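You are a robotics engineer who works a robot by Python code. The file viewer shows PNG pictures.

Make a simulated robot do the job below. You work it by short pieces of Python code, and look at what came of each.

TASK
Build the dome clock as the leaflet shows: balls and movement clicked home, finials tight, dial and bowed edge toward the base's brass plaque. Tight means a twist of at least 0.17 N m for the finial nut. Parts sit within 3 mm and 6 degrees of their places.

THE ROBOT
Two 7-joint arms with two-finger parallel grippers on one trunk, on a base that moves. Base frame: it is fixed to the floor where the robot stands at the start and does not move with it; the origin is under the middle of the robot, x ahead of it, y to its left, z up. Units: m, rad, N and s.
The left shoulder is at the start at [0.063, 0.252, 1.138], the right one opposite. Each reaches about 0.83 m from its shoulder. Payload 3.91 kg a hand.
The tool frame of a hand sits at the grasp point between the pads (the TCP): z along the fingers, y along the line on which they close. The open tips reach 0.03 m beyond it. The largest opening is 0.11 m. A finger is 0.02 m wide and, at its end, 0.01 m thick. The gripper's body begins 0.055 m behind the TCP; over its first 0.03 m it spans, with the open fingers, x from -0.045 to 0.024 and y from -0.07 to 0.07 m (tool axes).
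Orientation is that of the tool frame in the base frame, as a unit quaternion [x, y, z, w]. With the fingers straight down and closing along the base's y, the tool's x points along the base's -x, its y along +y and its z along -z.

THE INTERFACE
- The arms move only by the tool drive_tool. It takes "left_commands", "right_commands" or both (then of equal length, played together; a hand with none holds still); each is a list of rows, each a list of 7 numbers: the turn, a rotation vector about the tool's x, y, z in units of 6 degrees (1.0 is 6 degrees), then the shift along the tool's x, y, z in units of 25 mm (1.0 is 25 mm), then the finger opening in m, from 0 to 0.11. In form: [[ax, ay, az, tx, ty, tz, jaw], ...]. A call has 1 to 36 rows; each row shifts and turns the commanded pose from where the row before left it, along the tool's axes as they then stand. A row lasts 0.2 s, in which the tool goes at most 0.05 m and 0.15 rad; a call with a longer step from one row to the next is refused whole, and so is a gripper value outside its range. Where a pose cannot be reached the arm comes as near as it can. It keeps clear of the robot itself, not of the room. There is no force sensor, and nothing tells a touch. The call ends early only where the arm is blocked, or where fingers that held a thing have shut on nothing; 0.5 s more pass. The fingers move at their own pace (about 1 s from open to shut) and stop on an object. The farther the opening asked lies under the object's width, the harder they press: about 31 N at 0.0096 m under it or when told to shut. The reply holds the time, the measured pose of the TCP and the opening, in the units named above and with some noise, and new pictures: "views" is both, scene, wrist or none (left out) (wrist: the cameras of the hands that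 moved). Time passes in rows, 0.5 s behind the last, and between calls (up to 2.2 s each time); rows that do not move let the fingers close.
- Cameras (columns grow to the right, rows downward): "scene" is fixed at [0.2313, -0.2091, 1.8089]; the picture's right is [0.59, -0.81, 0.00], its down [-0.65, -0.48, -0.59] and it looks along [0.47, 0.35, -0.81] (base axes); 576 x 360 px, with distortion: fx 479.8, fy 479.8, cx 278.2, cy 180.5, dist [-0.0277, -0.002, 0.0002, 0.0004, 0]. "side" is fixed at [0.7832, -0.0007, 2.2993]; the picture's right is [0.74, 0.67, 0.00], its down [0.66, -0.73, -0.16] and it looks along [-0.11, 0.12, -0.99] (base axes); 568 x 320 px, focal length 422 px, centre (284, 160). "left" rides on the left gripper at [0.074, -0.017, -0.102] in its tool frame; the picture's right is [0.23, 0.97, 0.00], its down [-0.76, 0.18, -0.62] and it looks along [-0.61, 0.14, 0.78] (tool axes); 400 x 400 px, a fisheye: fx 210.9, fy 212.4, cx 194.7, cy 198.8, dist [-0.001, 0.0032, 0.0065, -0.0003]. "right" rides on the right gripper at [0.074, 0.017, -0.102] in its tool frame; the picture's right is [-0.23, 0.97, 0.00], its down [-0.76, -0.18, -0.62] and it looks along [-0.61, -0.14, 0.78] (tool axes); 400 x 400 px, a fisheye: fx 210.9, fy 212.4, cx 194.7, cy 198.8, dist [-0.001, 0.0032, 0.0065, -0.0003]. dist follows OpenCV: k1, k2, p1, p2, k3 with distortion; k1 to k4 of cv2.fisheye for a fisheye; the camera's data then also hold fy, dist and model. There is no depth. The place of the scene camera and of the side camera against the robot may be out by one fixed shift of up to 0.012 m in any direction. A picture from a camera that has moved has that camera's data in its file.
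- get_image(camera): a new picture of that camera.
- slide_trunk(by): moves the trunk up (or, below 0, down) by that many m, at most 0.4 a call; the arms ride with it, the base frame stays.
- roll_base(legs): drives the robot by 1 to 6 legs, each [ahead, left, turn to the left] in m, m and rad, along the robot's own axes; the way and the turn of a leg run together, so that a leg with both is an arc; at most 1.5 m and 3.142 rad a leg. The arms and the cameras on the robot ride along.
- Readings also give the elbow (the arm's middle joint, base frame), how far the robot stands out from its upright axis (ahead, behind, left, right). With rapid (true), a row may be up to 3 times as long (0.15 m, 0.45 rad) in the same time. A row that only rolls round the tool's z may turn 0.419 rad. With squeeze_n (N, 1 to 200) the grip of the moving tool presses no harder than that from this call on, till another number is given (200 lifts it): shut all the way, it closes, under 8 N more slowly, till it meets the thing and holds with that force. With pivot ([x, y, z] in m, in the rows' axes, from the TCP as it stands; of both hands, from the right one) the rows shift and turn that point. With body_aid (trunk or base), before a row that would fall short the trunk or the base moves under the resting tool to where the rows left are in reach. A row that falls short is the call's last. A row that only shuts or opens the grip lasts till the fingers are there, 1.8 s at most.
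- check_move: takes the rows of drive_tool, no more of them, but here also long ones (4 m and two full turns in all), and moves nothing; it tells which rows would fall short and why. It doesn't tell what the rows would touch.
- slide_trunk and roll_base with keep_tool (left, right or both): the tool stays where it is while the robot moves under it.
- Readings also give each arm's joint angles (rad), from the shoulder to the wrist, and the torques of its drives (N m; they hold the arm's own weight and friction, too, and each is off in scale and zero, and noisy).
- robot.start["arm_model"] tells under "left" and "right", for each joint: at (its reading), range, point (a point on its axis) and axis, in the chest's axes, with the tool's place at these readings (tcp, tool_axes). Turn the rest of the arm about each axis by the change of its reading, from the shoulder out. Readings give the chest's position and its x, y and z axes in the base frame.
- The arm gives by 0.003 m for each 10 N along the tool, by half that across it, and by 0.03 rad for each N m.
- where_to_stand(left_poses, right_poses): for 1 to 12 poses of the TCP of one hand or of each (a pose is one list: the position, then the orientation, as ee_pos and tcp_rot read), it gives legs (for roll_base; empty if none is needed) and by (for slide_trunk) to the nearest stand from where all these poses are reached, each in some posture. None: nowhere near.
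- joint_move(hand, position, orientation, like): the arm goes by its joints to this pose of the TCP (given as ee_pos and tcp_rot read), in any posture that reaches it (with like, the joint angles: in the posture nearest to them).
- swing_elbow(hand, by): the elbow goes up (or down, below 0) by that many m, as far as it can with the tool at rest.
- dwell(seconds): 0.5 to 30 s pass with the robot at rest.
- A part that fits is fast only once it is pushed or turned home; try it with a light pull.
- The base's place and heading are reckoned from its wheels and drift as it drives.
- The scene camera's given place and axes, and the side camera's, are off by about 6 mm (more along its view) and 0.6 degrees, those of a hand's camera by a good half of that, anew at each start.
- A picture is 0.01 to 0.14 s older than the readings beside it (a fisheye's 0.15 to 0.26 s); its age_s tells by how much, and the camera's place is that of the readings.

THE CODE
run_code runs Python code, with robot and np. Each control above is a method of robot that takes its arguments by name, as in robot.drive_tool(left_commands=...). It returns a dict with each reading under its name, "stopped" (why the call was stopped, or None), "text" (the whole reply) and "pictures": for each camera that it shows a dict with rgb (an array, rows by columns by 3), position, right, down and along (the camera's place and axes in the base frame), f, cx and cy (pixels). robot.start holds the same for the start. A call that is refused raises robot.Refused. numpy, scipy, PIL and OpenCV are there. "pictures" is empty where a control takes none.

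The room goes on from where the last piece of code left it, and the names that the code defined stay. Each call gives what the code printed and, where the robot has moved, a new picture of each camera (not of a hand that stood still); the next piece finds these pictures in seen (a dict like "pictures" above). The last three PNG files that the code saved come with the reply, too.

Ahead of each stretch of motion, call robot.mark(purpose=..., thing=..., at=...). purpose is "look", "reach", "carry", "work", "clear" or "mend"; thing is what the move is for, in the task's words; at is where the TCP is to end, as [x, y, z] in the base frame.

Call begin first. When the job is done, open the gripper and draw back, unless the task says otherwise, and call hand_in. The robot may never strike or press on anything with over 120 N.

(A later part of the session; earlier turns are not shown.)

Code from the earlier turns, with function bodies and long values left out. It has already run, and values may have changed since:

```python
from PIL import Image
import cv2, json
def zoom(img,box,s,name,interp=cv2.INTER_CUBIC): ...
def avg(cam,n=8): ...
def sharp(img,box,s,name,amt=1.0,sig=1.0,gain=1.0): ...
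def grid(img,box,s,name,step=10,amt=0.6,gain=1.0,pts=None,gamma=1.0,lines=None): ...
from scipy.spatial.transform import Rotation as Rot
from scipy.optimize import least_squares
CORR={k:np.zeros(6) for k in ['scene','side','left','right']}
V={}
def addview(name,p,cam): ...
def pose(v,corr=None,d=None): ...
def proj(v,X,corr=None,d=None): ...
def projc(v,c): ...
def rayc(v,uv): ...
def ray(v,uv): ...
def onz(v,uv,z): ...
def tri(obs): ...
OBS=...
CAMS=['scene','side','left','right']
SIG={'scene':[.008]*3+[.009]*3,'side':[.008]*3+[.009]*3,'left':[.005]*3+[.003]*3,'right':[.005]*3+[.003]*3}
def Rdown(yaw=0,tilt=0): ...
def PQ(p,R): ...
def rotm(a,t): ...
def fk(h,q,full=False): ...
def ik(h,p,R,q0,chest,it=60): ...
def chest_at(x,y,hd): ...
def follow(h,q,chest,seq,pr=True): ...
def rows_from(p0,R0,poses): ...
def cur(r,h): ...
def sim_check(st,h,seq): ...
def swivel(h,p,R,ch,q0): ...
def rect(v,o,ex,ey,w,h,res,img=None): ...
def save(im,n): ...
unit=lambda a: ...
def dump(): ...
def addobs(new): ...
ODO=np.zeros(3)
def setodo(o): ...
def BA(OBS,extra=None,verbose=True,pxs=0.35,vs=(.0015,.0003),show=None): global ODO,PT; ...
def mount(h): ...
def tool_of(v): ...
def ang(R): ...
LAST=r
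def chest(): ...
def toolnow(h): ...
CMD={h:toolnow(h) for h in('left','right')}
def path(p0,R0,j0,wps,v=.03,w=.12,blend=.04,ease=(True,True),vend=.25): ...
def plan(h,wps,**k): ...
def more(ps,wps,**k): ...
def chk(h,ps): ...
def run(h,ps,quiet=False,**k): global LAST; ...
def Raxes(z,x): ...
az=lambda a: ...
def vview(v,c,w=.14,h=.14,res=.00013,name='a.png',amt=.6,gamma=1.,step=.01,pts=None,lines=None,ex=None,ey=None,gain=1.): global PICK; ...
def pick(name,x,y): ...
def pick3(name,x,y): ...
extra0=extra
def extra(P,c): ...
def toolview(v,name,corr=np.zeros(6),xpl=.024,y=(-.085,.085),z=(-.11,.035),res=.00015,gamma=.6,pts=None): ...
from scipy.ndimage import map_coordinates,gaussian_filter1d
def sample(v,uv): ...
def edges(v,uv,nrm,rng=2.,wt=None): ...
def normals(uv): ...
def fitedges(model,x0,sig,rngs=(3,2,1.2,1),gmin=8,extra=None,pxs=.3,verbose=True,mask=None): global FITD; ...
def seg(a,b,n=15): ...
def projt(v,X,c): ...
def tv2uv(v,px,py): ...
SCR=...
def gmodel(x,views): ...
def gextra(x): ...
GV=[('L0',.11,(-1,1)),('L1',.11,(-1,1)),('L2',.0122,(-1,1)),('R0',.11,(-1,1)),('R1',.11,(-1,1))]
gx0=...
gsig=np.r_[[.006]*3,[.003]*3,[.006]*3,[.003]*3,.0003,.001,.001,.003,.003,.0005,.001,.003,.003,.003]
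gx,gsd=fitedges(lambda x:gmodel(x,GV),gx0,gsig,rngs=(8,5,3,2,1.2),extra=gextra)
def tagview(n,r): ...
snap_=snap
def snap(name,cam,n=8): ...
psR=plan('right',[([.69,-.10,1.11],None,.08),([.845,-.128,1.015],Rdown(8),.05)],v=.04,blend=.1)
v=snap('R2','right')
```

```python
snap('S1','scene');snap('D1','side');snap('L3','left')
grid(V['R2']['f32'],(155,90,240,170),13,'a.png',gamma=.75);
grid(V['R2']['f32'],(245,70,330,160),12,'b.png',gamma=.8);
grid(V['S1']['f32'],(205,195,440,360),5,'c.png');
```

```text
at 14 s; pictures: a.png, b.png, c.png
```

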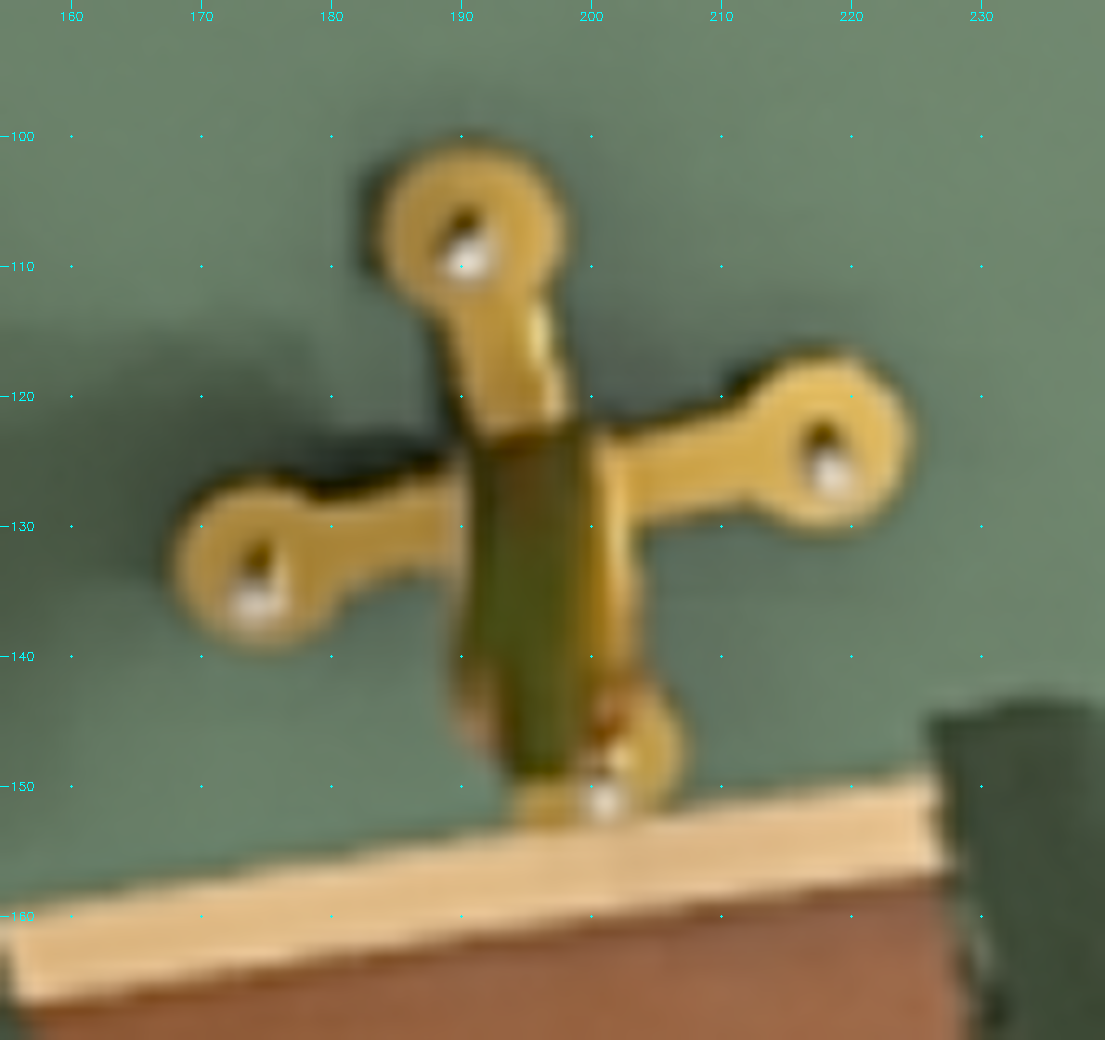

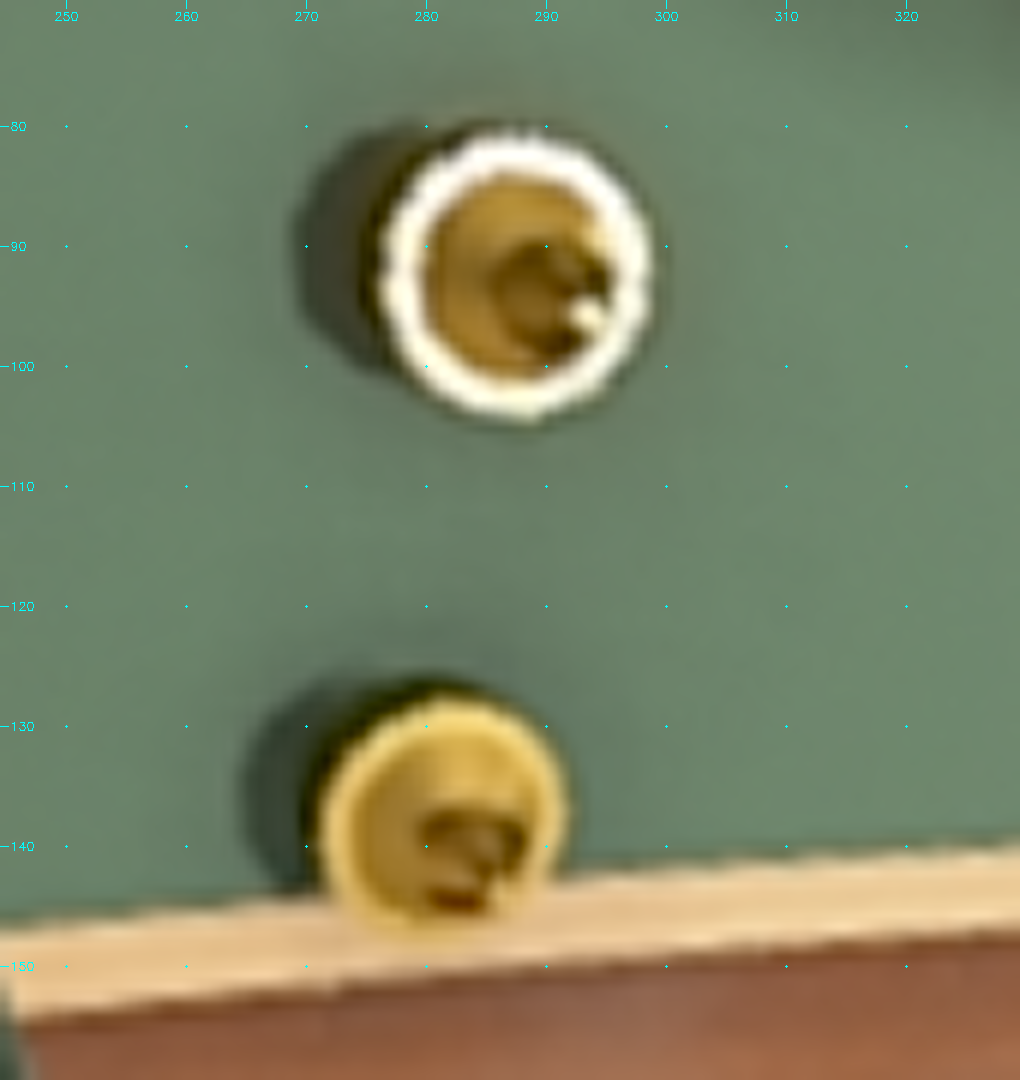

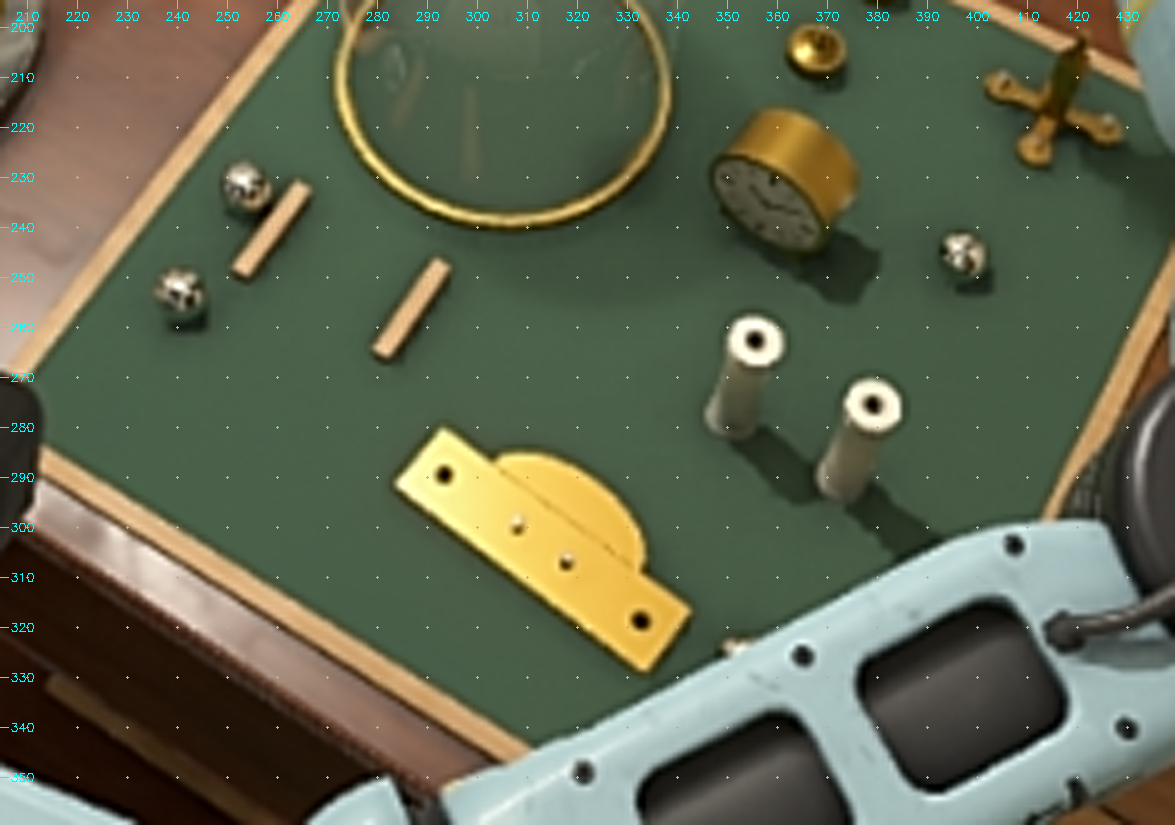

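```python
HE={'left':gx[:6].copy(),'right':gx[6:12].copy()}
DQ={'left':np.zeros(7),'right':np.zeros(7)}
def viewJ(v):
    h=v['cam'];p,R,ps,ax=fk(h,v['q'],True);mp,mR=mount(h);pc=p+R@mp;Rc=R@mR
    return np.vstack([Rc.T@ax.T,Rc.T@np.cross(ax,pc-ps).T])
def BA(OBS,extra=None,pxs=0.35,vs=(.003,.001),show=None,qs=.008):
    global PT,ODO
    names=[k for k in OBS if len(OBS[k])>1]; X0=np.array([PT[k] if k in PT else tri(OBS[k])[0] for k in names])
    vn=sorted({v for k in names for v in OBS[k] if V[v]['cam'] in('left','right')});Js={k:viewJ(V[k]) for k in vn}
    byv={}
    for i,k in enumerate(names):
        for v,uv in OBS[k].items(): byv.setdefault(v,[]).append((i,uv))
    byv={v:(np.array([a for a,b in l]),np.array([b for a,b in l],float)) for v,l in byv.items()}
    def unpack(x):
        c={'scene':x[:6],'side':x[6:12],**HE};dq={'left':x[12:19],'right':x[19:26]}
        e={k:x[29+6*i:35+6*i] for i,k in enumerate(vn)}
        return c,dq,e,{k:e[k]+Js[k]@dq[V[k]['cam']] for k in vn},x[29+6*len(vn):].reshape(-1,3)
    def f(x):
        c,dq,e,d,X=unpack(x);r=[x[26:29]/[.004,.004,.008],x[12:26]/qs];setodo(x[26:29])
        for v,(ii,uv) in byv.items(): r.append(((proj(v,X[ii],c,d.get(v))-uv)/pxs).ravel())
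        for k in CAMS[:2]: r.append(c[k]/SIG[k])
        for k in vn: r.append(e[k]/([vs[0]]*3+[vs[1]]*3))
        r.append((e['L0']-e['L1'])/([.001]*3+[.0005]*3));r.append((e['R0']-e['R1'])/([.001]*3+[.0005]*3))
        if extra: r.append(np.array(extra(dict(zip(names,X)),c)))
        return np.concatenate(r)
    x0=np.concatenate([CORR['scene'],CORR['side'],DQ['left'],DQ['right'],ODO,np.zeros(6*len(vn)),X0.ravel()])
    s=least_squares(f,x0,loss='soft_l1',f_scale=2,x_scale=.001,max_nfev=30)
    c,dq,e,d,X=unpack(s.x);CORR.update(c);DQ.update(dq);ODO=s.x[26:29];setodo(ODO)
    for k in vn: V[k]['d']=d[k]
    PT.update(dict(zip(names,X)))
    sd=np.sqrt(np.diag(np.linalg.inv(s.jac.T@s.jac)));Xs=unpack(sd)[-1]
    print('odo',ODO,'cost',s.cost,dq,sd[12:26])
    for k in CAMS[:2]: print(k,c[k])
    for k in vn: print(k,'own',(e[k]*1000).round(1),'world rot',(V[k]['R']@d[k][:3]*1000).round(1),'tcp',((truetool(k)[0]-tool_of(k)[0])*1000).round(1))
    for i,k in enumerate(names):
        if show is None or k in show: print(k,X[i],(Xs[i]*1000).round(1),' '.join('%s(%.1f,%.1f)'%(v,*(proj(v,X[i])-uv)) for v,uv in OBS[k].items()))
    return s
def truetool(v):
    if isinstance(v,str):v=V[v]
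    mp,mR=mount(v['cam']);c=HE[v['cam']];mp=mp+mR@c[3:];mR=mR@Rot.from_rotvec(c[:3]).as_matrix()
    R,p=pose(v);R=R@mR.T;return p-R@mp,R
addobs({'R2':{'penA':(190.8,107.4),'penB':(217.7,123.4),'penC':(174.7,133.1),'ballD':(184.6,44.1),'fin1':(287.6,92.3),'fin2':(281.4,137.7)},'S0':{'plH2':(332.6,318.7),'plP1':(308.3,298.9),'plP2':(318,306.2)}})
for k in('knob','penT'): OBS[k].pop('L2',None)
s=BA(OBS,extra0)
```

```text
odo [-0.0003 -0.0006 -0.0022] cost 49.134183756025394 {'left': array([-0.0005,  0.0054,  0.0027,  0.0011, -0.0104, -0.0047, -0.0177]), 'right': array([ 0.0047, -0.0039,  0.001 , -0.0037, -0.0042,  0.0002, -0.0029])} [0.0048 0.0049 0.0047 0.0038 0.0035 0.003  0.0039 0.0045 0.0054 0.0046 0.0048 0.0035 0.0041 0.0042]
scene [-0.0004  0.0013 -0.0069 -0.0075  0.0132 -0.001 ]
side [ 0.0014 -0.0012  0.0074 -0.0081  0.0043  0.0053]
L0 own [ 1.9 -0.2 -0.7 -0.4 -0.3 -0.5] world rot [ -3.  -10.6  -8.9] tcp [1.  1.3 0.6]
L1 own [ 1.3  0.  -0.7 -0.2 -0.2 -0.3] world rot [  0.2 -11.5  -8.7] tcp [0.8 1.8 0.6]
L2 own [-7.  -8.1  0.1 -0.1  0.4 -0.9] world rot [ 31.6 -20.4  -7.5] tcp [-1.7  2.4 -1.3]
R0 own [-0.6  0.3 -0.1  0.1  0.4  0.3] world rot [ 1.6 -8.3  2.1] tcp [1.7 1.2 2.2]
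R1 own [-0.1 -0.3 -1.  -0.3  0.1  0.5] world rot [ 2.6 -7.2  2.5] tcp [1.2 1.1 1.8]
R2 own [-0.5  0.4  0.7  0.4  0.3  0. ] world rot [-0.7 -8.   2.3] tcp [2.  1.2 3.1]
trayNL [0.4526 0.1657 0.8859] [1.  1.5 1.7] D0(0.1,0.0) L0(-0.4,-0.0) R0(0.3,0.0) R1(0.1,-0.1) L2(-0.3,-0.1)
trayNR [ 0.4836 -0.2345  0.8858] [1.4 2.  2. ] D0(0.4,-0.1) R0(-0.1,-0.1) R1(-0.2,0.0)
trayFR [ 0.9034 -0.2019  0.8859] [2.  2.5 2.1] D0(-0.0,-0.1) S0(0.0,-0.0)
trayFL [0.873  0.1968 0.8861] [1.8 2.2 2.1] D0(-0.1,0.1) S0(0.3,-0.4) R1(0.2,-0.5)
ballA [0.5485 0.1273 0.8972] [1.  1.6 1.8] D0(-0.0,0.3) S0(0.0,-0.1) L0(0.1,-0.2) R0(-0.3,0.2) R1(0.2,-0.1) L2(-0.1,-0.1)
ballB [0.6047 0.1377 0.8967] [1.1 1.6 1.8] D0(0.2,-0.4) S0(-0.2,-0.2) L0(-0.3,-0.2) R0(0.2,0.1) R1(-0.3,0.2) L1(0.1,0.1) L2(-0.0,0.2)
ballC [ 0.5557 -0.1444  0.8967] [1.3 1.9 1.9] D0(-0.1,0.0) L0(-0.0,0.1) R0(0.2,0.2) R1(-0.1,0.1) L2(-0.2,0.7)
ballD [ 0.7613 -0.128   0.8972] [1.4 2.1 1.9] D0(0.1,0.2) S0(0.3,0.0) L0(0.5,0.1) R1(0.2,-0.1) R2(-0.1,-0.1)
pil1 [ 0.6428 -0.0867  0.9578] [1.2 1.9 1.9] D0(-0.0,-0.0) S0(-0.0,0.1) L0(0.1,0.2) R1(-0.0,-0.0) L2(0.2,0.1)
pil2 [ 0.6466 -0.1367  0.9579] [1.3 2.  1.9] D0(0.1,0.0) S0(0.1,0.0) L0(0.0,-0.1) R1(0.1,-0.1)
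plH1 [ 0.5506 -0.0072  0.8908] [1.1 1.7 1.9] D0(0.1,0.0) S0(-0.1,0.1) L0(-0.1,-0.1) R1(0.1,0.1)
plH2 [ 0.5472 -0.1035  0.8907] [1.2 1.8 1.9] D0(0.0,0.0) L0(-0.0,-0.0) R0(0.1,-0.1) R1(-0.1,0.0) S0(0.0,-0.1)
plP1 [ 0.5497 -0.0435  0.8967] [1.1 1.7 1.9] D0(0.3,0.0) L0(-0.1,-0.1) R0(-0.2,-0.1) R1(0.1,0.1) S0(-0.2,0.0)
plP2 [ 0.5491 -0.0676  0.8966] [1.2 1.8 1.9] D0(-0.0,0.2) L0(-0.1,-0.1) R0(0.2,0.0) S0(0.1,-0.0)
rodRt [0.5749 0.2867 0.9959] [1.  1.5 1.5] D0(0.2,0.2) S0(-0.0,0.1) L0(0.1,0.3) R1(-0.0,-0.1) L1(-0.2,-0.0) L2(-0.2,0.0)
rodRb [0.5749 0.2866 0.9082] [1.1 1.6 1.7] D0(0.1,-0.3) S0(-0.1,0.1) L0(0.0,-0.2) R1(-0.1,0.0) L1(0.1,0.6) L2(-0.0,0.2)
rodLt [0.5586 0.3815 0.9958] [1.1 1.5 1.5] D0(-0.0,-0.1) L0(-0.0,0.3) R1(-0.2,-0.0) L1(0.1,-0.5) L2(0.1,-0.1)
rodLb [0.5586 0.3814 0.9079] [1.2 1.6 1.6] D0(-0.2,-0.1) L0(0.1,0.1) R1(-0.2,0.0) L1(0.1,0.1) L2(0.1,-0.0)
pint [0.5668 0.3341 0.9305] [1.1 1.6 1.6] S0(0.4,-0.1) L0(-0.0,-0.2) R1(-0.0,-0.1) L1(0.2,-0.4) L2(0.2,-0.1)
pinb [0.5667 0.3341 0.9081] [1.1 1.5 1.7] D0(0.0,-0.1) S0(0.1,0.3) L0(0.2,0.0) R1(-0.0,-0.0) L1(-0.1,0.6) L2(-0.1,0.0)
leafNR [0.7264 0.2181 0.8837] [1.4 1.8 2. ] D0(-0.4,-0.1) S0(-0.6,0.1) L0(0.0,-0.3) R0(-0.1,0.3) R1(-0.2,0.3) L1(-0.2,-0.1) L2(-0.0,-0.5)
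leafTR [0.8767 0.2265 1.1488] [1.9 2.3 2.4] D0(0.0,-0.1) S0(0.0,0.0)
knob [0.7193 0.0805 1.0821] [1.6 2.  2.6] D0(0.0,-0.1) S0(0.0,0.0)
fin1 [ 0.8126 -0.0249  0.8983] [1.5 2.1 2.3] D0(-0.3,-0.1) S0(-0.1,-0.0) R2(-0.0,0.1)
fin2 [ 0.8658 -0.0275  0.8984] [1.7 2.2 2.3] D0(0.0,-0.1) S0(-0.0,-0.0) R2(-0.1,0.0)
penA [ 0.8284 -0.1281  0.8935] [1.6 2.2 2.4] D0(-0.1,0.0) S0(0.1,0.1) R2(0.1,0.0)
penB [ 0.8485 -0.1007  0.8935] [1.7 2.2 2.5] D0(-0.1,0.0) S0(0.1,0.1) R2(0.1,0.0)
penC [ 0.856  -0.1487  0.8935] [1.7 2.3 2.4] D0(-0.1,0.0) S0(0.1,-0.0) R2(0.0,-0.0)
penT [ 0.8499 -0.123   0.9573] [2.2 2.4 3.1] D0(-0.3,1.0) S0(-0.5,-0.1)
at 14 s; pictures: none, as the robot has not moved
```

```python
ps=plan('right',[([.851,-.1257,.948],Rdown(8),.036)],v=.02)
r=run('right',ps)
v=snap('R3','right');v['d']=V['R2']['d'].copy()
grid(v['f32'],(110,70,300,240),6,'a.png',pts=[proj('R3',PT[k]) for k in PT],gamma=.75);
```

```text
right t 15.1 stop None tcp [ 0.8499 -0.1255  0.9476] err mm [-1.1  0.2 -0.4] rot err [-0.8  0.3 -1.7] read-cam [-0.   0.7  0.1] jaw 0.0357
   q [2.028, 0.853, -1.566, 1.127, 1.566, -1.571, 0.393] tau [17.88, 1.3, 7.0, 1.15, -0.04, 0.25, 0.04] elbow [0.5659, -0.2556, 1.1361] chest [0.1965, 0.1466, 1.148]
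at 15 s; pictures: scene, right, side, a.png
```

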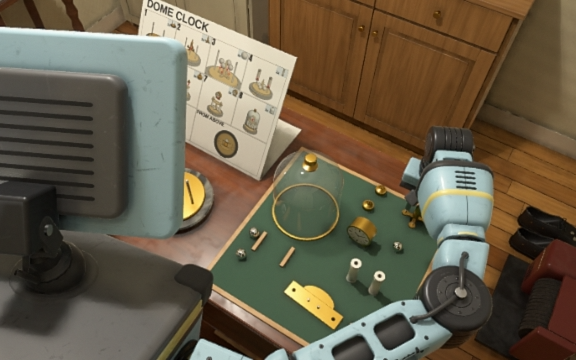

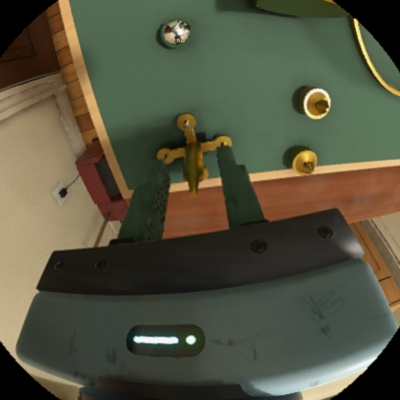

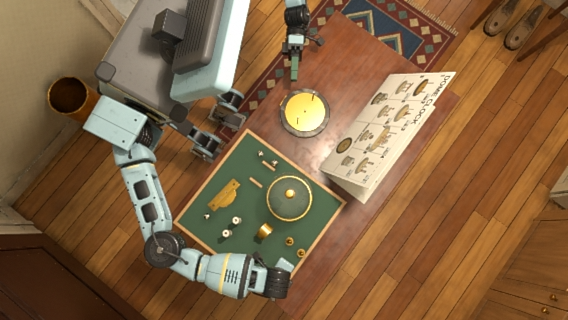

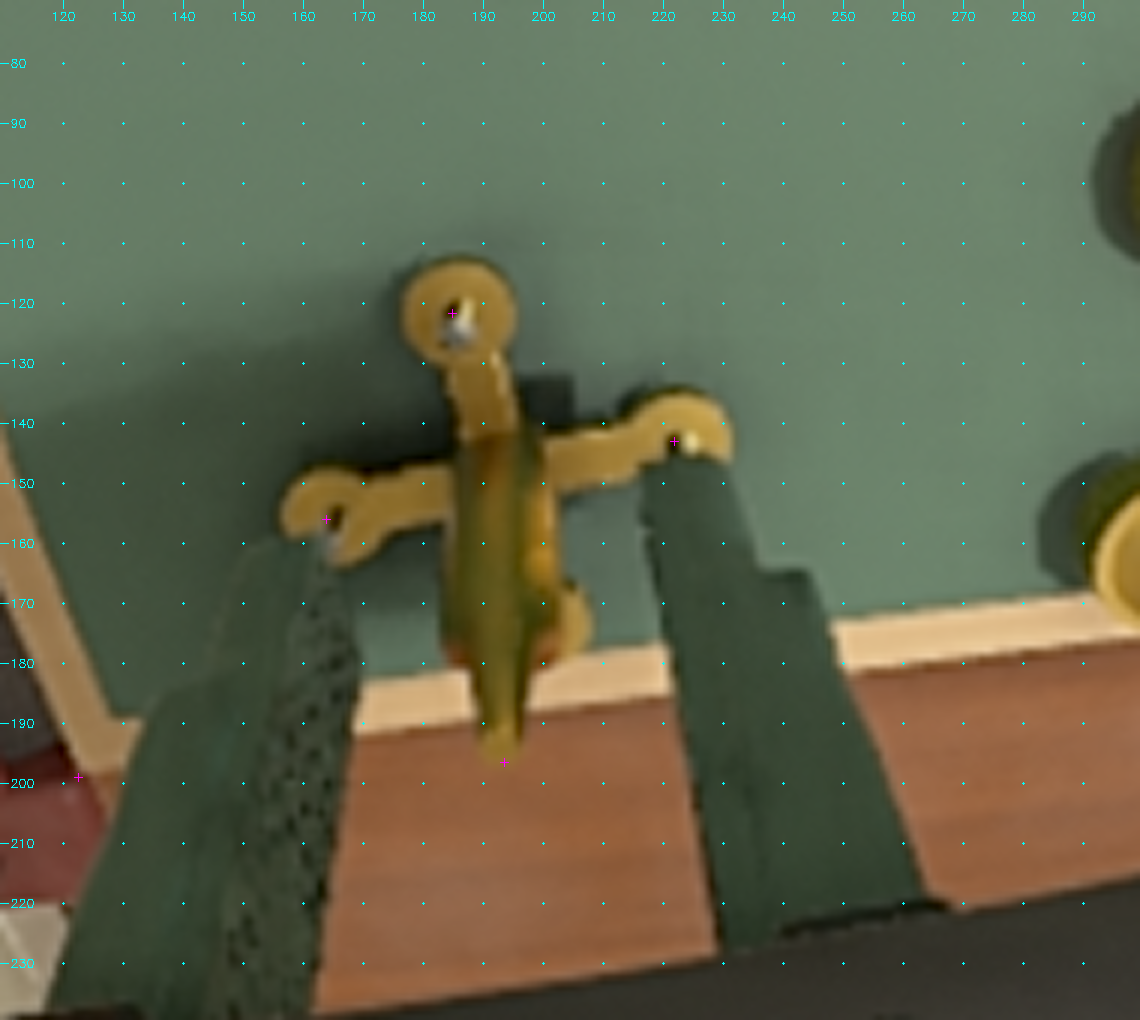

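```python
def circ(c,r,a0=0,a1=360,n=30,R=np.eye(3)):
    a=np.radians(np.linspace(a0,a1,n));return np.array(c)+r*(np.cos(a)[:,None]*R[:,0]+np.sin(a)[:,None]*R[:,1])
def sil(v,c,r,z0,z1,side,n=12,ax=np.array([0,0,1.]),r1=None):
    p=pose(V[v])[1];c=np.array(c,float);d=p-c;d=d-ax*(d@ax);D=np.linalg.norm(d);d/=D;e=np.cross(ax,d)
    o=d*r/D+side*e*np.sqrt(1-(r/D)**2);return seg(c+r*o+ax*z0,c+(r if r1 is None else r1)*o+ax*z1,n)
def sph(v,c,r,a0=0,a1=360,n=40):
    p=pose(V[v])[1];d=p-np.array(c);D=np.linalg.norm(d);d/=D;e1=unit(np.cross([0,0,1],d));e2=np.cross(d,e1)
    return circ(np.array(c)+d*r*r/D,r*np.sqrt(1-(r/D)**2),a0,a1,n,np.stack([e1,e2,d],1))
def fitcirc(v,c,r,a0=0,a1=360,sphere=False,rs=.001,rngs=(3,2,1.2,1),wt=None,gmin=8):
    fn=(lambda c,r:sph(v,c,r,a0,a1)) if sphere else (lambda c,r:circ(c,r,a0,a1,40))
    p,d=ray(v,proj(v,c));e1=unit(np.cross([0,0,1],d));e2=np.cross(d,e1) if sphere else np.cross([0,0,1],e1)
    x,sd=fitedges(lambda x:[(v,proj(v,fn(c+e1*x[0]+e2*x[1],x[2])),wt)],[0,0,r],[.003,.003,rs],rngs=rngs,verbose=False,gmin=gmin)
    return proj(v,c+e1*x[0]+e2*x[1]),x[2]
for n in('R2','R3'):
    for k,rr,a0,a1,sp in(('penA',.0078,60,310,0),('penB',.0078,90 if n=='R3' else -20,220,0),('penC',.0078,150,290 if n=='R3' else 400,0),('ballD',.011,0,360,1),('fin1',.0125,0,360,0),('fin2',.0125,0,360,0)):
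        uv,rad=fitcirc(n,PT[k],rr,a0,a1,sp);print(n,k,uv,round(rad,5),OBS[k].get(n));OBS[k][n]=tuple(uv)
OBS['penT']={'S0':(421.6,201.2),'R3':(192.8,194.6),'R2':(196.4,152.8)}
s=BA(OBS,extra0,show=['penA','penB','penC','penT','ballD','fin1','fin2'])
p,R=truetool('R3');print(p,R.T@((PT['penB']+PT['penC'])/2-p),R.T@(PT['penT']-p))
vview('R3',(PT['penB']+PT['penC'])/2+[0,0,.02],.09,.13,.00012,'a.png',gamma=.8);
vview('R3',PT['fin2'],.06,.1,.00012,'b.png',gamma=.8);
```

```text
R2 penA [190.7534 107.724 ] 0.0071 (190.8, 107.4)
R2 penB [217.7039 123.6912] 0.00717 (217.7, 123.4)
R2 penC [173.5394 132.4516] 0.00596 (174.7, 133.1)
R2 ballD [184.216   43.4732] 0.00813 (184.6, 44.1)
R2 fin1 [287.7229  92.6597] 0.01283 (287.6, 92.3)
R2 fin2 [281.0429 137.1772] 0.01135 (281.4, 137.7)
R3 penA [186.0253 122.2964] 0.00706 None
R3 penB [222.6193 143.7632] 0.00725 None
R3 penC [165.1737 155.801 ] 0.0072 None
R3 ballD [173.238   31.4328] 0.00958 None
R3 fin1 [317.0414 103.564 ] 0.01264 None
R3 fin2 [304.6108 162.7213] 0.01255 None
odo [-0.0005 -0.0005 -0.0023] cost 55.980466881258714 {'left': array([-0.0009,  0.0054,  0.0025,  0.001 , -0.0108, -0.0048, -0.0183]), 'right': array([ 0.0035, -0.005 ,  0.0012, -0.0029, -0.0056,  0.0002, -0.0015])} [0.0048 0.0049 0.0047 0.0038 0.0035 0.003  0.0039 0.0042 0.0053 0.0045 0.0047 0.0033 0.0039 0.0037]
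scene [ 0.0004  0.0005 -0.006  -0.0068  0.0143 -0.0008]
side [ 0.0019 -0.0023  0.0071 -0.0064  0.005   0.0061]
L0 own [ 1.8 -0.2 -0.6 -0.4 -0.4 -0.5] world rot [ -2.8 -10.4  -9.2] tcp [1.2 1.3 0.3]
L1 own [ 1.2 -0.  -0.7 -0.2 -0.2 -0.3] world rot [  0.3 -11.3  -9. ] tcp [0.9 1.9 0.3]
L2 own [-7.3 -7.9  0.1 -0.1  0.3 -1. ] world rot [ 31.9 -20.4  -7.7] tcp [-1.7  2.4 -1.5]
R0 own [-0.4  0.2  0.2  0.   0.4  0.2] world rot [ 1.3 -8.6  1.6] tcp [1.5 1.5 1.8]
R1 own [ 0.1 -0.5 -0.7 -0.4  0.1  0.4] world rot [ 2.4 -7.6  1.9] tcp [1.  1.3 1.5]
R2 own [-1.   1.6 -0.2  0.5  0.3  0.3] world rot [-1.9 -8.2  4.1] tcp [2.2 2.  2.4]
R3 own [ 0.3 -1.7  0.1  0.1 -0.  -0.2] world rot [-4.  -6.7  2.4] tcp [1.7 1.4 2.4]
ballD [ 0.7608 -0.1283  0.897 ] [1.2 2.  1.8] D0(-0.1,0.2) S0(0.4,0.1) L0(0.3,0.0) R1(0.1,-0.2) R2(-0.7,-0.2) R3(0.6,0.1)
fin1 [ 0.813  -0.0245  0.8978] [1.2 2.1 2.2] D0(-0.1,-0.0) S0(-0.0,-0.3) R2(-0.3,0.1) R3(0.2,-0.1)
fin2 [ 0.8657 -0.0275  0.898 ] [1.5 2.2 2.2] D0(-0.0,-0.1) S0(0.0,-0.1) R2(-0.0,0.6) R3(-0.0,-0.5)
penA [ 0.8291 -0.1275  0.8915] [1.4 2.1 2.3] D0(0.1,0.1) S0(-0.1,0.0) R2(0.1,-0.2) R3(-0.1,0.1)
penB [ 0.8493 -0.1     0.8915] [1.5 2.1 2.3] D0(0.1,0.1) S0(-0.1,-0.0) R2(-0.0,-0.1) R3(-0.0,0.1)
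penC [ 0.8561 -0.1483  0.8914] [1.6 2.2 2.3] D0(-0.0,0.0) S0(-0.1,0.1) R2(1.0,0.1) R3(-0.6,0.0)
penT [ 0.8557 -0.124   0.947 ] [1.8 2.2 2.7] S0(0.0,0.4) R3(-0.0,0.1) R2(0.1,-0.0)
[ 0.8516 -0.1241  0.9499] [-0.0008  0.0001  0.0585] [-0.004  -0.0004  0.003 ]
at 15 s; pictures: a.png, b.png
```

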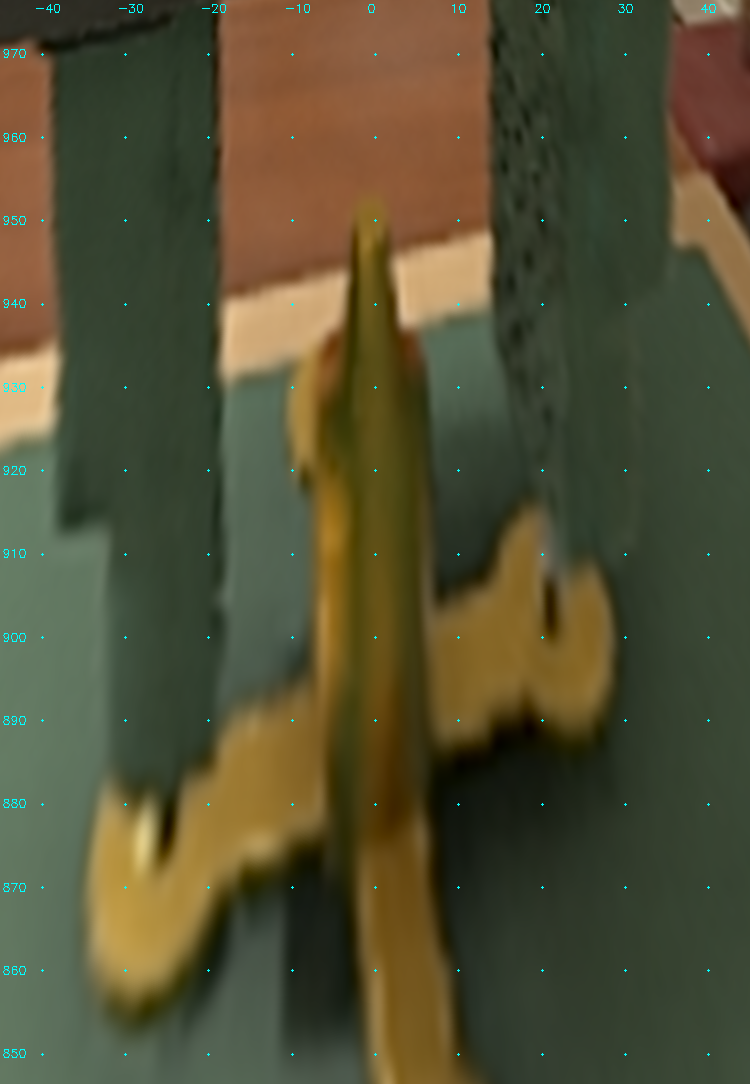

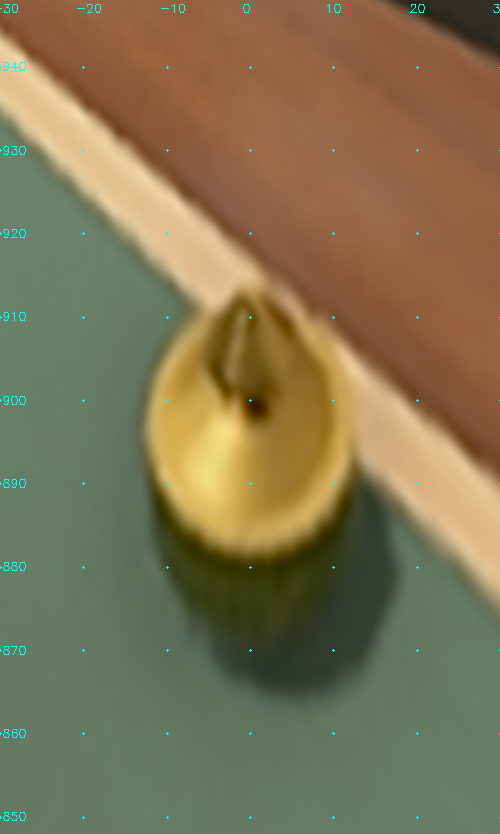

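```python
OBS['penC']['R2']=(174.7,133.2);OBS['fin2']['R2']=(281.4,137.9);OBS['ballD']['R2']=(184.6,44.1);OBS['ballD'].pop('R3');OBS.pop('penT')
def grip(ps,j=0.): return ps+[(ps[-1][0],ps[-1][1],j)]
ps=grip(plan('right',[(CMD['right'][0]+[.0005,0,-.010],None,.026)],v=.015))
r=run('right',ps)
v=snap('R4','right');v['d']=V['R3']['d'].copy()
grid(v['f32'],(110,70,300,240),6,'a.png',pts=[proj('R4',PT[k]) for k in PT],gamma=.75);
```

```text
right t 16.4 stop None tcp [ 0.8506 -0.1267  0.9385] err mm [-0.9 -1.   0.5] rot err [ 0.1 -0.  -1.5] read-cam [ 0.6  1.2 -0.1] jaw 0.0133
   q [2.009, 0.85, -1.564, 1.119, 1.56, -1.553, 0.387] tau [17.43, 1.52, 6.77, 0.91, -0.03, 0.14, 0.1] elbow [0.5731, -0.252, 1.1363] chest [0.1964, 0.1467, 1.148]
at 16 s; pictures: scene, right, side, a.png
```

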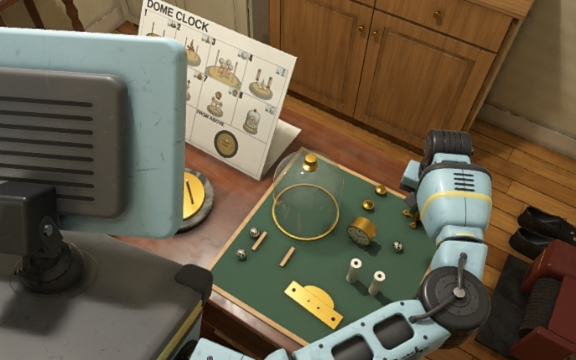

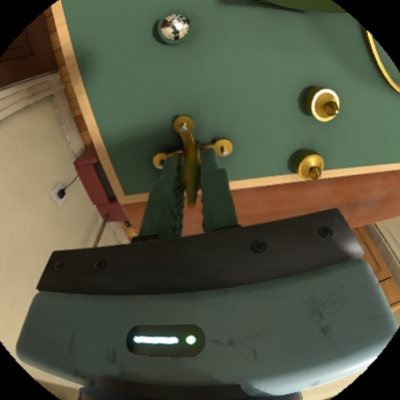

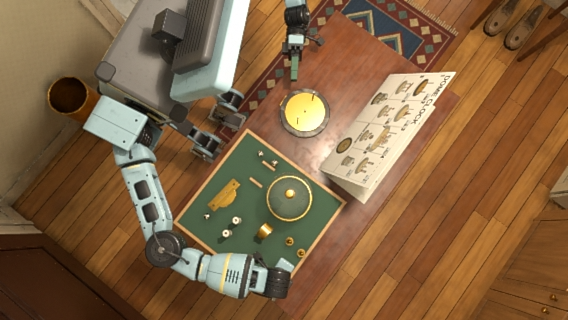

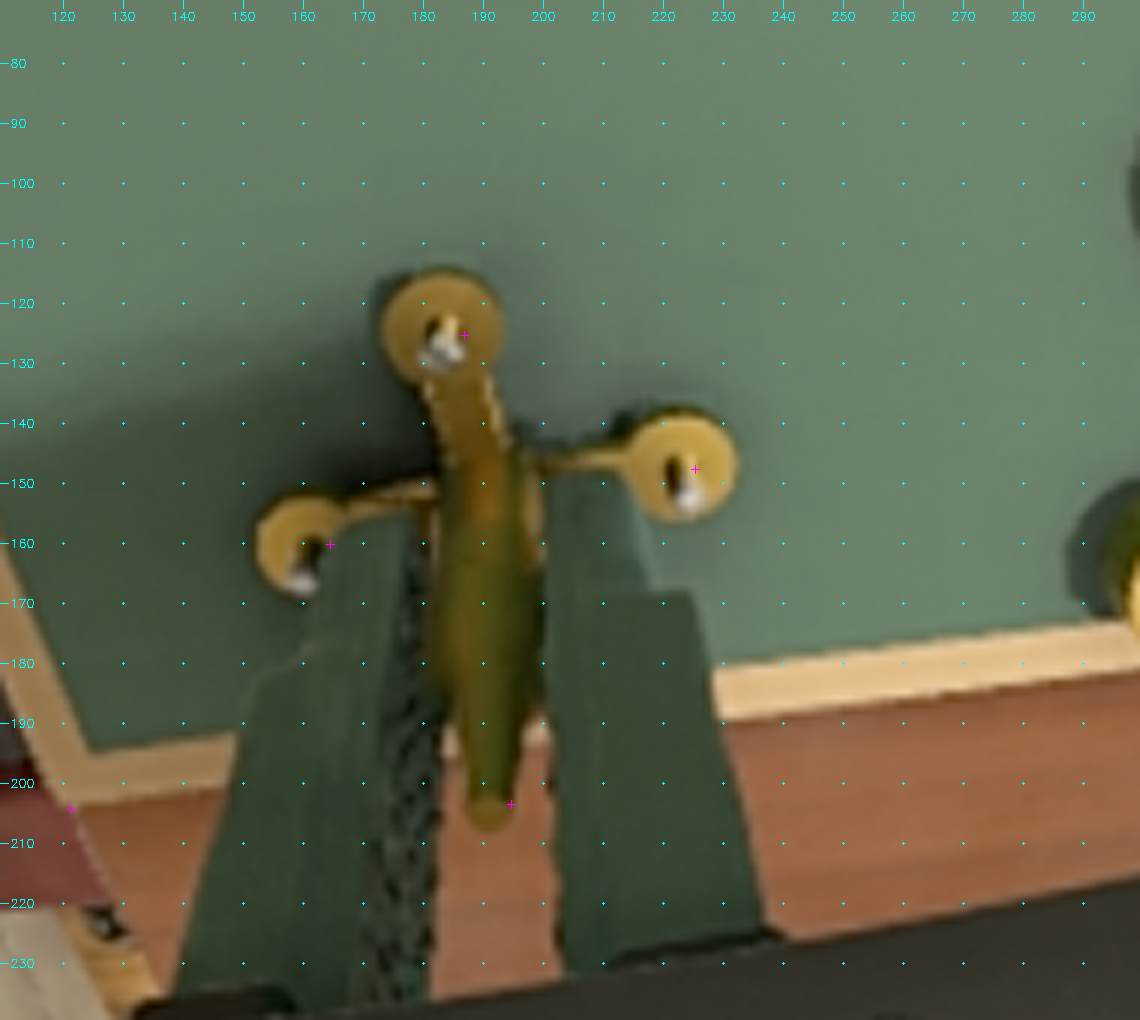

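```python
def copyview(n,d):
    v=dict(V[n]);v['d']=d;return v
def line_model(a,b,n=40): return seg(a,b,n)
for n in('R2','R3','R4'):
    print(n,[ (k,onz(n,fitcirc(n,PT[k],.0126)[0],.898)) for k in('fin1','fin2')],tool_of(n)[0],V[n]['read'][0])
ps=plan('right',[([.85,-.126,1.03],None,None),([.58,-.05,1.08],None,None),([.565,.333,1.08],Rdown(9.3),None),([.565,.333,1.0],None,None)],v=.04,blend=[.05,.12,.025])
print(chk('right',ps));print(min(np.linalg.norm(p[:2]-[.72,.08]) for p,R,j in ps))
follow('right',LAST['right_joint angles'],chest(),[('',p,R) for p,R,j in ps[2::3]+ps[-1:]]);
```

```text
R2 [('fin1', array([ 0.8128, -0.0243,  0.898 ])), ('fin2', array([ 0.8649, -0.0275,  0.898 ]))] [ 0.8437 -0.1283  1.0138] [ 0.8426 -0.1268  1.0143]
R3 [('fin1', array([ 0.813 , -0.0248,  0.898 ])), ('fin2', array([ 0.8662, -0.0274,  0.898 ]))] [ 0.8499 -0.1255  0.9476] [ 0.8499 -0.1248  0.9477]
R4 [('fin1', array([ 0.8121, -0.0239,  0.898 ])), ('fin2', array([ 0.8662, -0.0265,  0.898 ]))] [ 0.8506 -0.1267  0.9385] [ 0.8512 -0.1255  0.9384]
(23, 'every row is in reach')
0.14500324316625968
           [ 2.13  0.86 -1.54  1.15  1.59 -1.7   0.41] err 0.000 max 0.000 elbow [ 0.57 -0.26  1.16]
           [ 2.2   1.05 -1.49  1.66  1.67 -1.78  0.75] err 0.000 max 0.000 elbow [ 0.53 -0.31  1.17]
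           [ 2.25  1.12 -1.44  2.06  1.81 -1.81  1.1 ] err 0.000 max 0.000 elbow [ 0.51 -0.33  1.18]
           [ 2.3   0.87 -1.43  2.17  1.91 -1.75  1.45] err 0.000 max 0.000 elbow [ 0.56 -0.26  1.2 ]
           [ 2.3   0.51 -1.46  1.97  1.88 -1.7   1.59] err 0.000 max 0.000 elbow [ 0.6  -0.15  1.22]
           [ 2.3   0.17 -1.49  1.64  1.84 -1.68  1.6 ] err 0.000 max 0.000 elbow [ 0.59 -0.04  1.23]
           [ 2.23 -0.02 -1.55  1.44  1.77 -1.61  1.56] err 0.000 max 0.000 elbow [0.58 0.03 1.21]
           [ 2.19 -0.02 -1.59  1.47  1.72 -1.56  1.57] err 0.000 max 0.000 elbow [0.59 0.03 1.19]
at 16 s; pictures: scene, side
```

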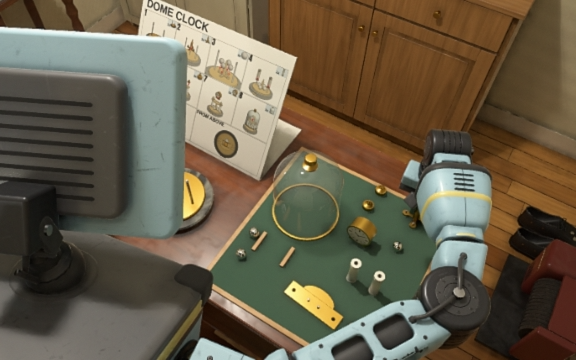

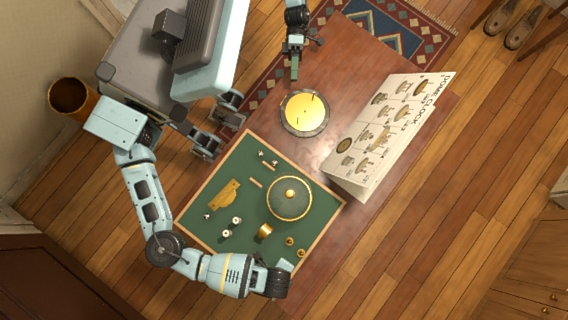

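```python
robot.mark(purpose="carry",thing="pendulum",at=[.566,.334,.961])
r=run('right',ps)
def snapR(n):
    v=snap(n,'right');v['d']=viewJ(v)@DQ['right'];return v
LREF='L2'
def snapL(n):
    v=snap(n,'left');v['given']=(v['p'].copy(),v['R'].copy());v['p']=V[LREF]['p'].copy();v['R']=V[LREF]['R'].copy();v['d']=V[LREF]['d'].copy();return v
snapR('R5');snapL('L5')
BP=['rodRt','rodRb','rodLt','rodLb','pint','pinb']
grid(V['R5']['f32'],(70,20,320,240),5,'a.png',pts=[proj('R5',PT[k]) for k in BP],gamma=.8);
vview('L5',PT['pinb']+[0,0,.04],name='b.png',pts=[PT[k] for k in BP]);
```

```text
right t 21.5 stop None tcp [0.5647 0.331  1.0016] err mm [-0.3 -2.   1.6] rot err [1.6 0.3 0.8] read-cam [ 0.   2.7 -2.3] jaw 0.0133
   q [2.206, -0.014, -1.607, 1.471, 1.742, -1.548, 1.576] tau [16.89, 3.06, 7.86, -0.23, 0.06, 0.26, 0.09] elbow [0.5854, 0.0259, 1.1916] chest [0.1961, 0.1468, 1.1477]
at 21 s; pictures: scene, right, side, a.png, b.png
```

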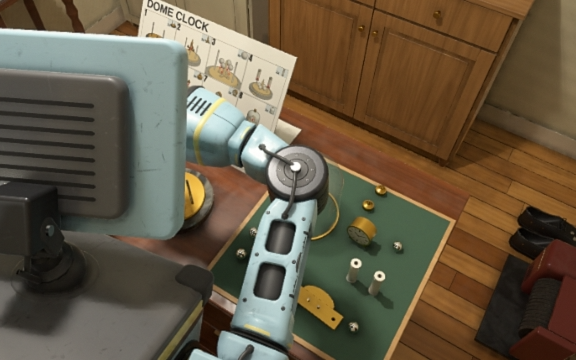

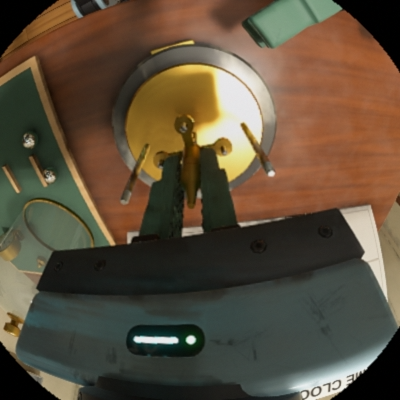

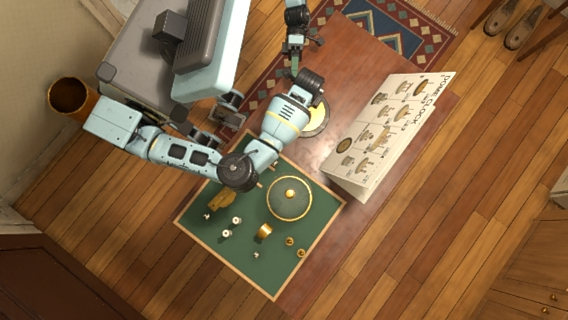

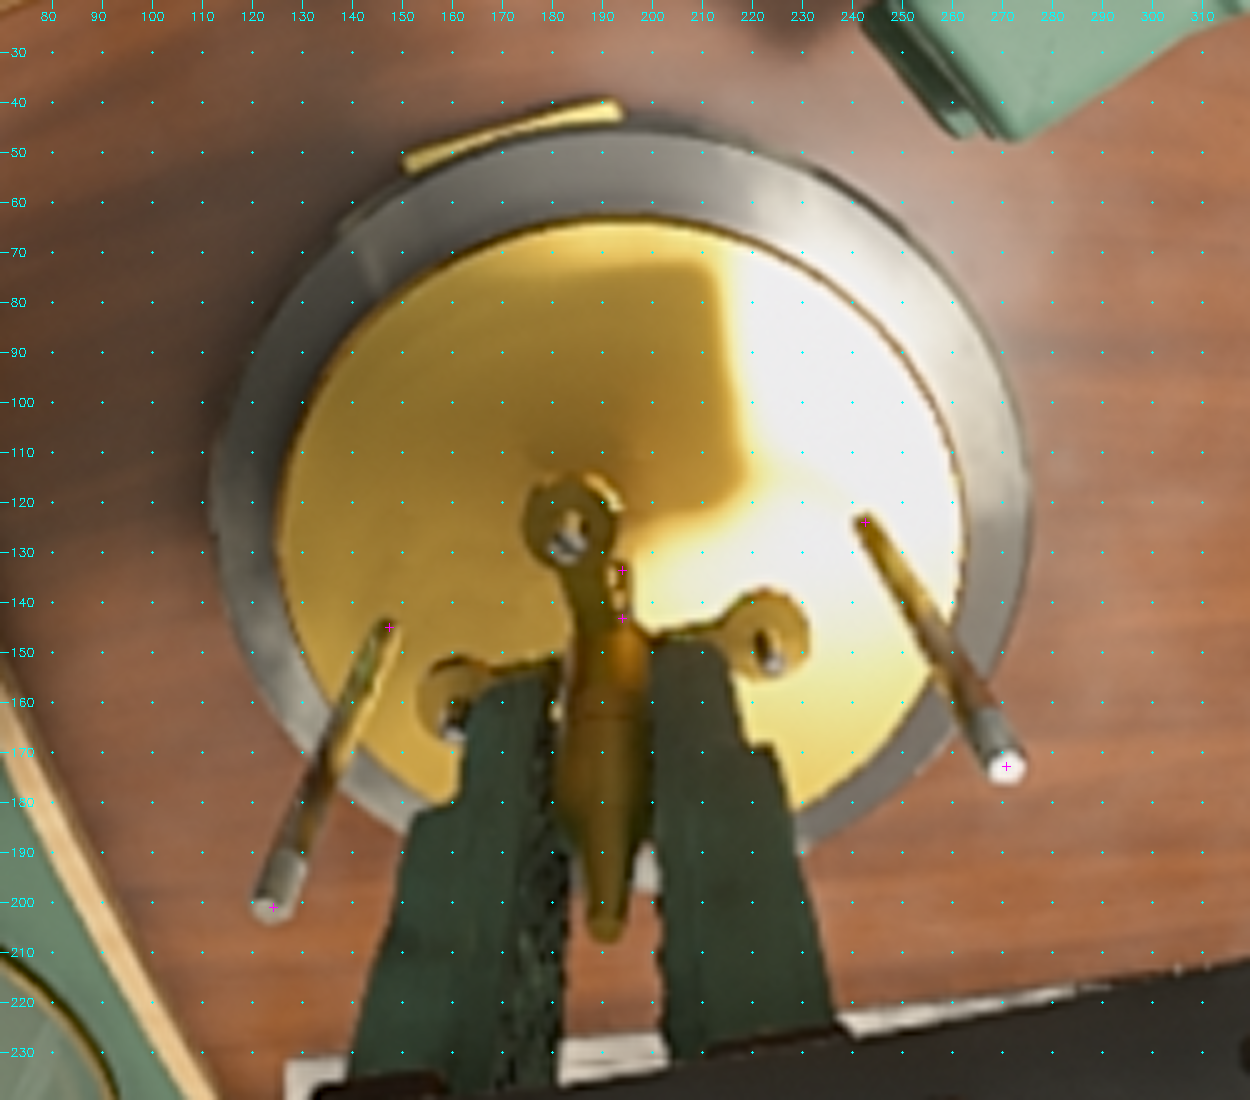

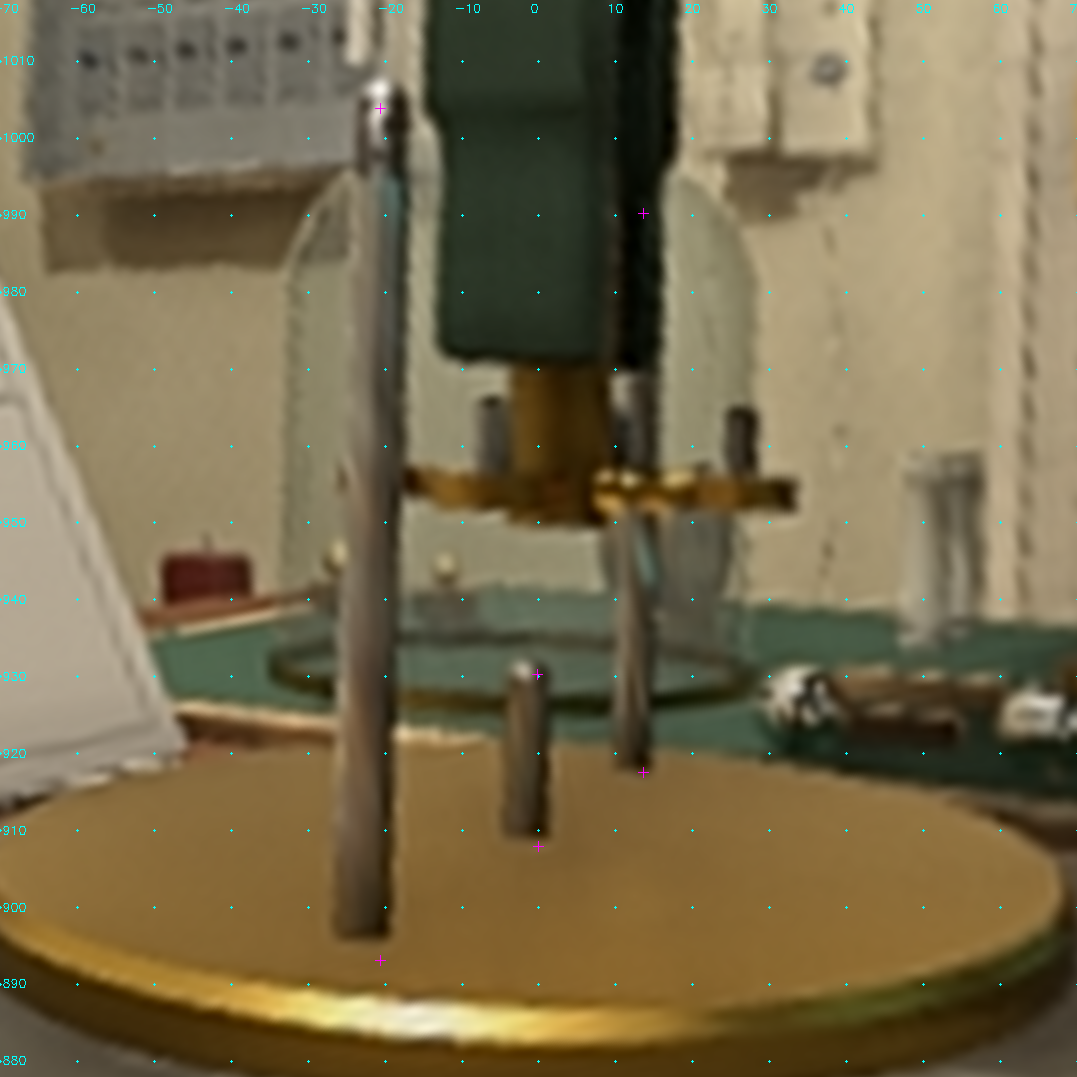

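```python
snapR('R6');snapL('L6')
def flow(a,b,box):
    x0,y0,x1,y1=box;A=V[a]['f32'].mean(2)[y0:y1,x0:x1];B=V[b]['f32'].mean(2)[y0:y1,x0:x1]
    W=np.eye(2,3,dtype=np.float32);cc,W=cv2.findTransformECC(A,B,W,cv2.MOTION_EUCLIDEAN,(3,200,1e-7),None,1)
    c=np.array([(x1-x0)/2,(y1-y0)/2,1]);return round(cc,3),(W@c-c[:2]).round(2),round(float(W[1,0]),4)
for a,b in(('L2','L3'),('L3','L5'),('L5','L6')): print(a,b,flow(a,b,(60,10,160,170)))
print(flow('R5','R6',(100,30,290,110)))
print(V['L2']['p'],V['L3']['p'],V['L5']['given'][0],V['L6']['given'][0])
for Rr in(V['L3']['R'],V['L5']['given'][1],V['L6']['given'][1]): print(Rot.from_matrix(Rr@V['L2']['R'].T).as_rotvec())
print(V['L2']['q'],V['L5']['q'],V['L2']['age_s'],V['L6']['age_s'],V['R5']['p'],V['R6']['p'])
```

```text
L2 L3 (0.954, array([ 1.66, -3.3 ]), 0.0475)
L3 L5 (0.919, array([ 0.84, -0.75]), 0.0083)
L5 L6 (1.0, array([ 0., -0.]), 0.0)
(1.0, array([0., 0.]), 0.0)
[0.4553 0.5248 0.962 ] [0.454  0.5239 0.9619] [0.4543 0.5239 0.9621] [0.4543 0.5239 0.9621]
[ 0.0013 -0.001  -0.    ]
[ 0.0014 -0.0012  0.    ]
[ 0.0014 -0.0012  0.    ]
[ 1.182  1.452 -1.306  2.389  0.525  0.304 -1.061] [ 1.189  1.456 -1.306  2.395  0.522  0.298 -1.056] 0.205 0.209 [0.4889 0.3359 1.1038] [0.4889 0.3359 1.1038]
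at 21 s; pictures: none, as the robot has not moved
```

```python
LAST=robot.dwell(seconds=.5);print(LAST['t'],LAST['right_ee_pos'],LAST['right_joint angles'])
snapR('R6');snapL('L6')
print(flow('L5','L6',(60,10,140,170)),flow('R5','R6',(100,30,290,110)),tool_of('R5')[0],tool_of('R6')[0])
```

```text
22.0 [0.5648, 0.3337, 0.9994] [2.204, -0.014, -1.607, 1.47, 1.744, -1.55, 1.576]
(0.997, array([-0.91,  0.27]), -0.0035) (0.992, array([0.4 , 0.38]), -0.0003) [0.5647 0.331  1.0016] [0.5648 0.3311 1.0016]
at 22 s; pictures: scene, side
```

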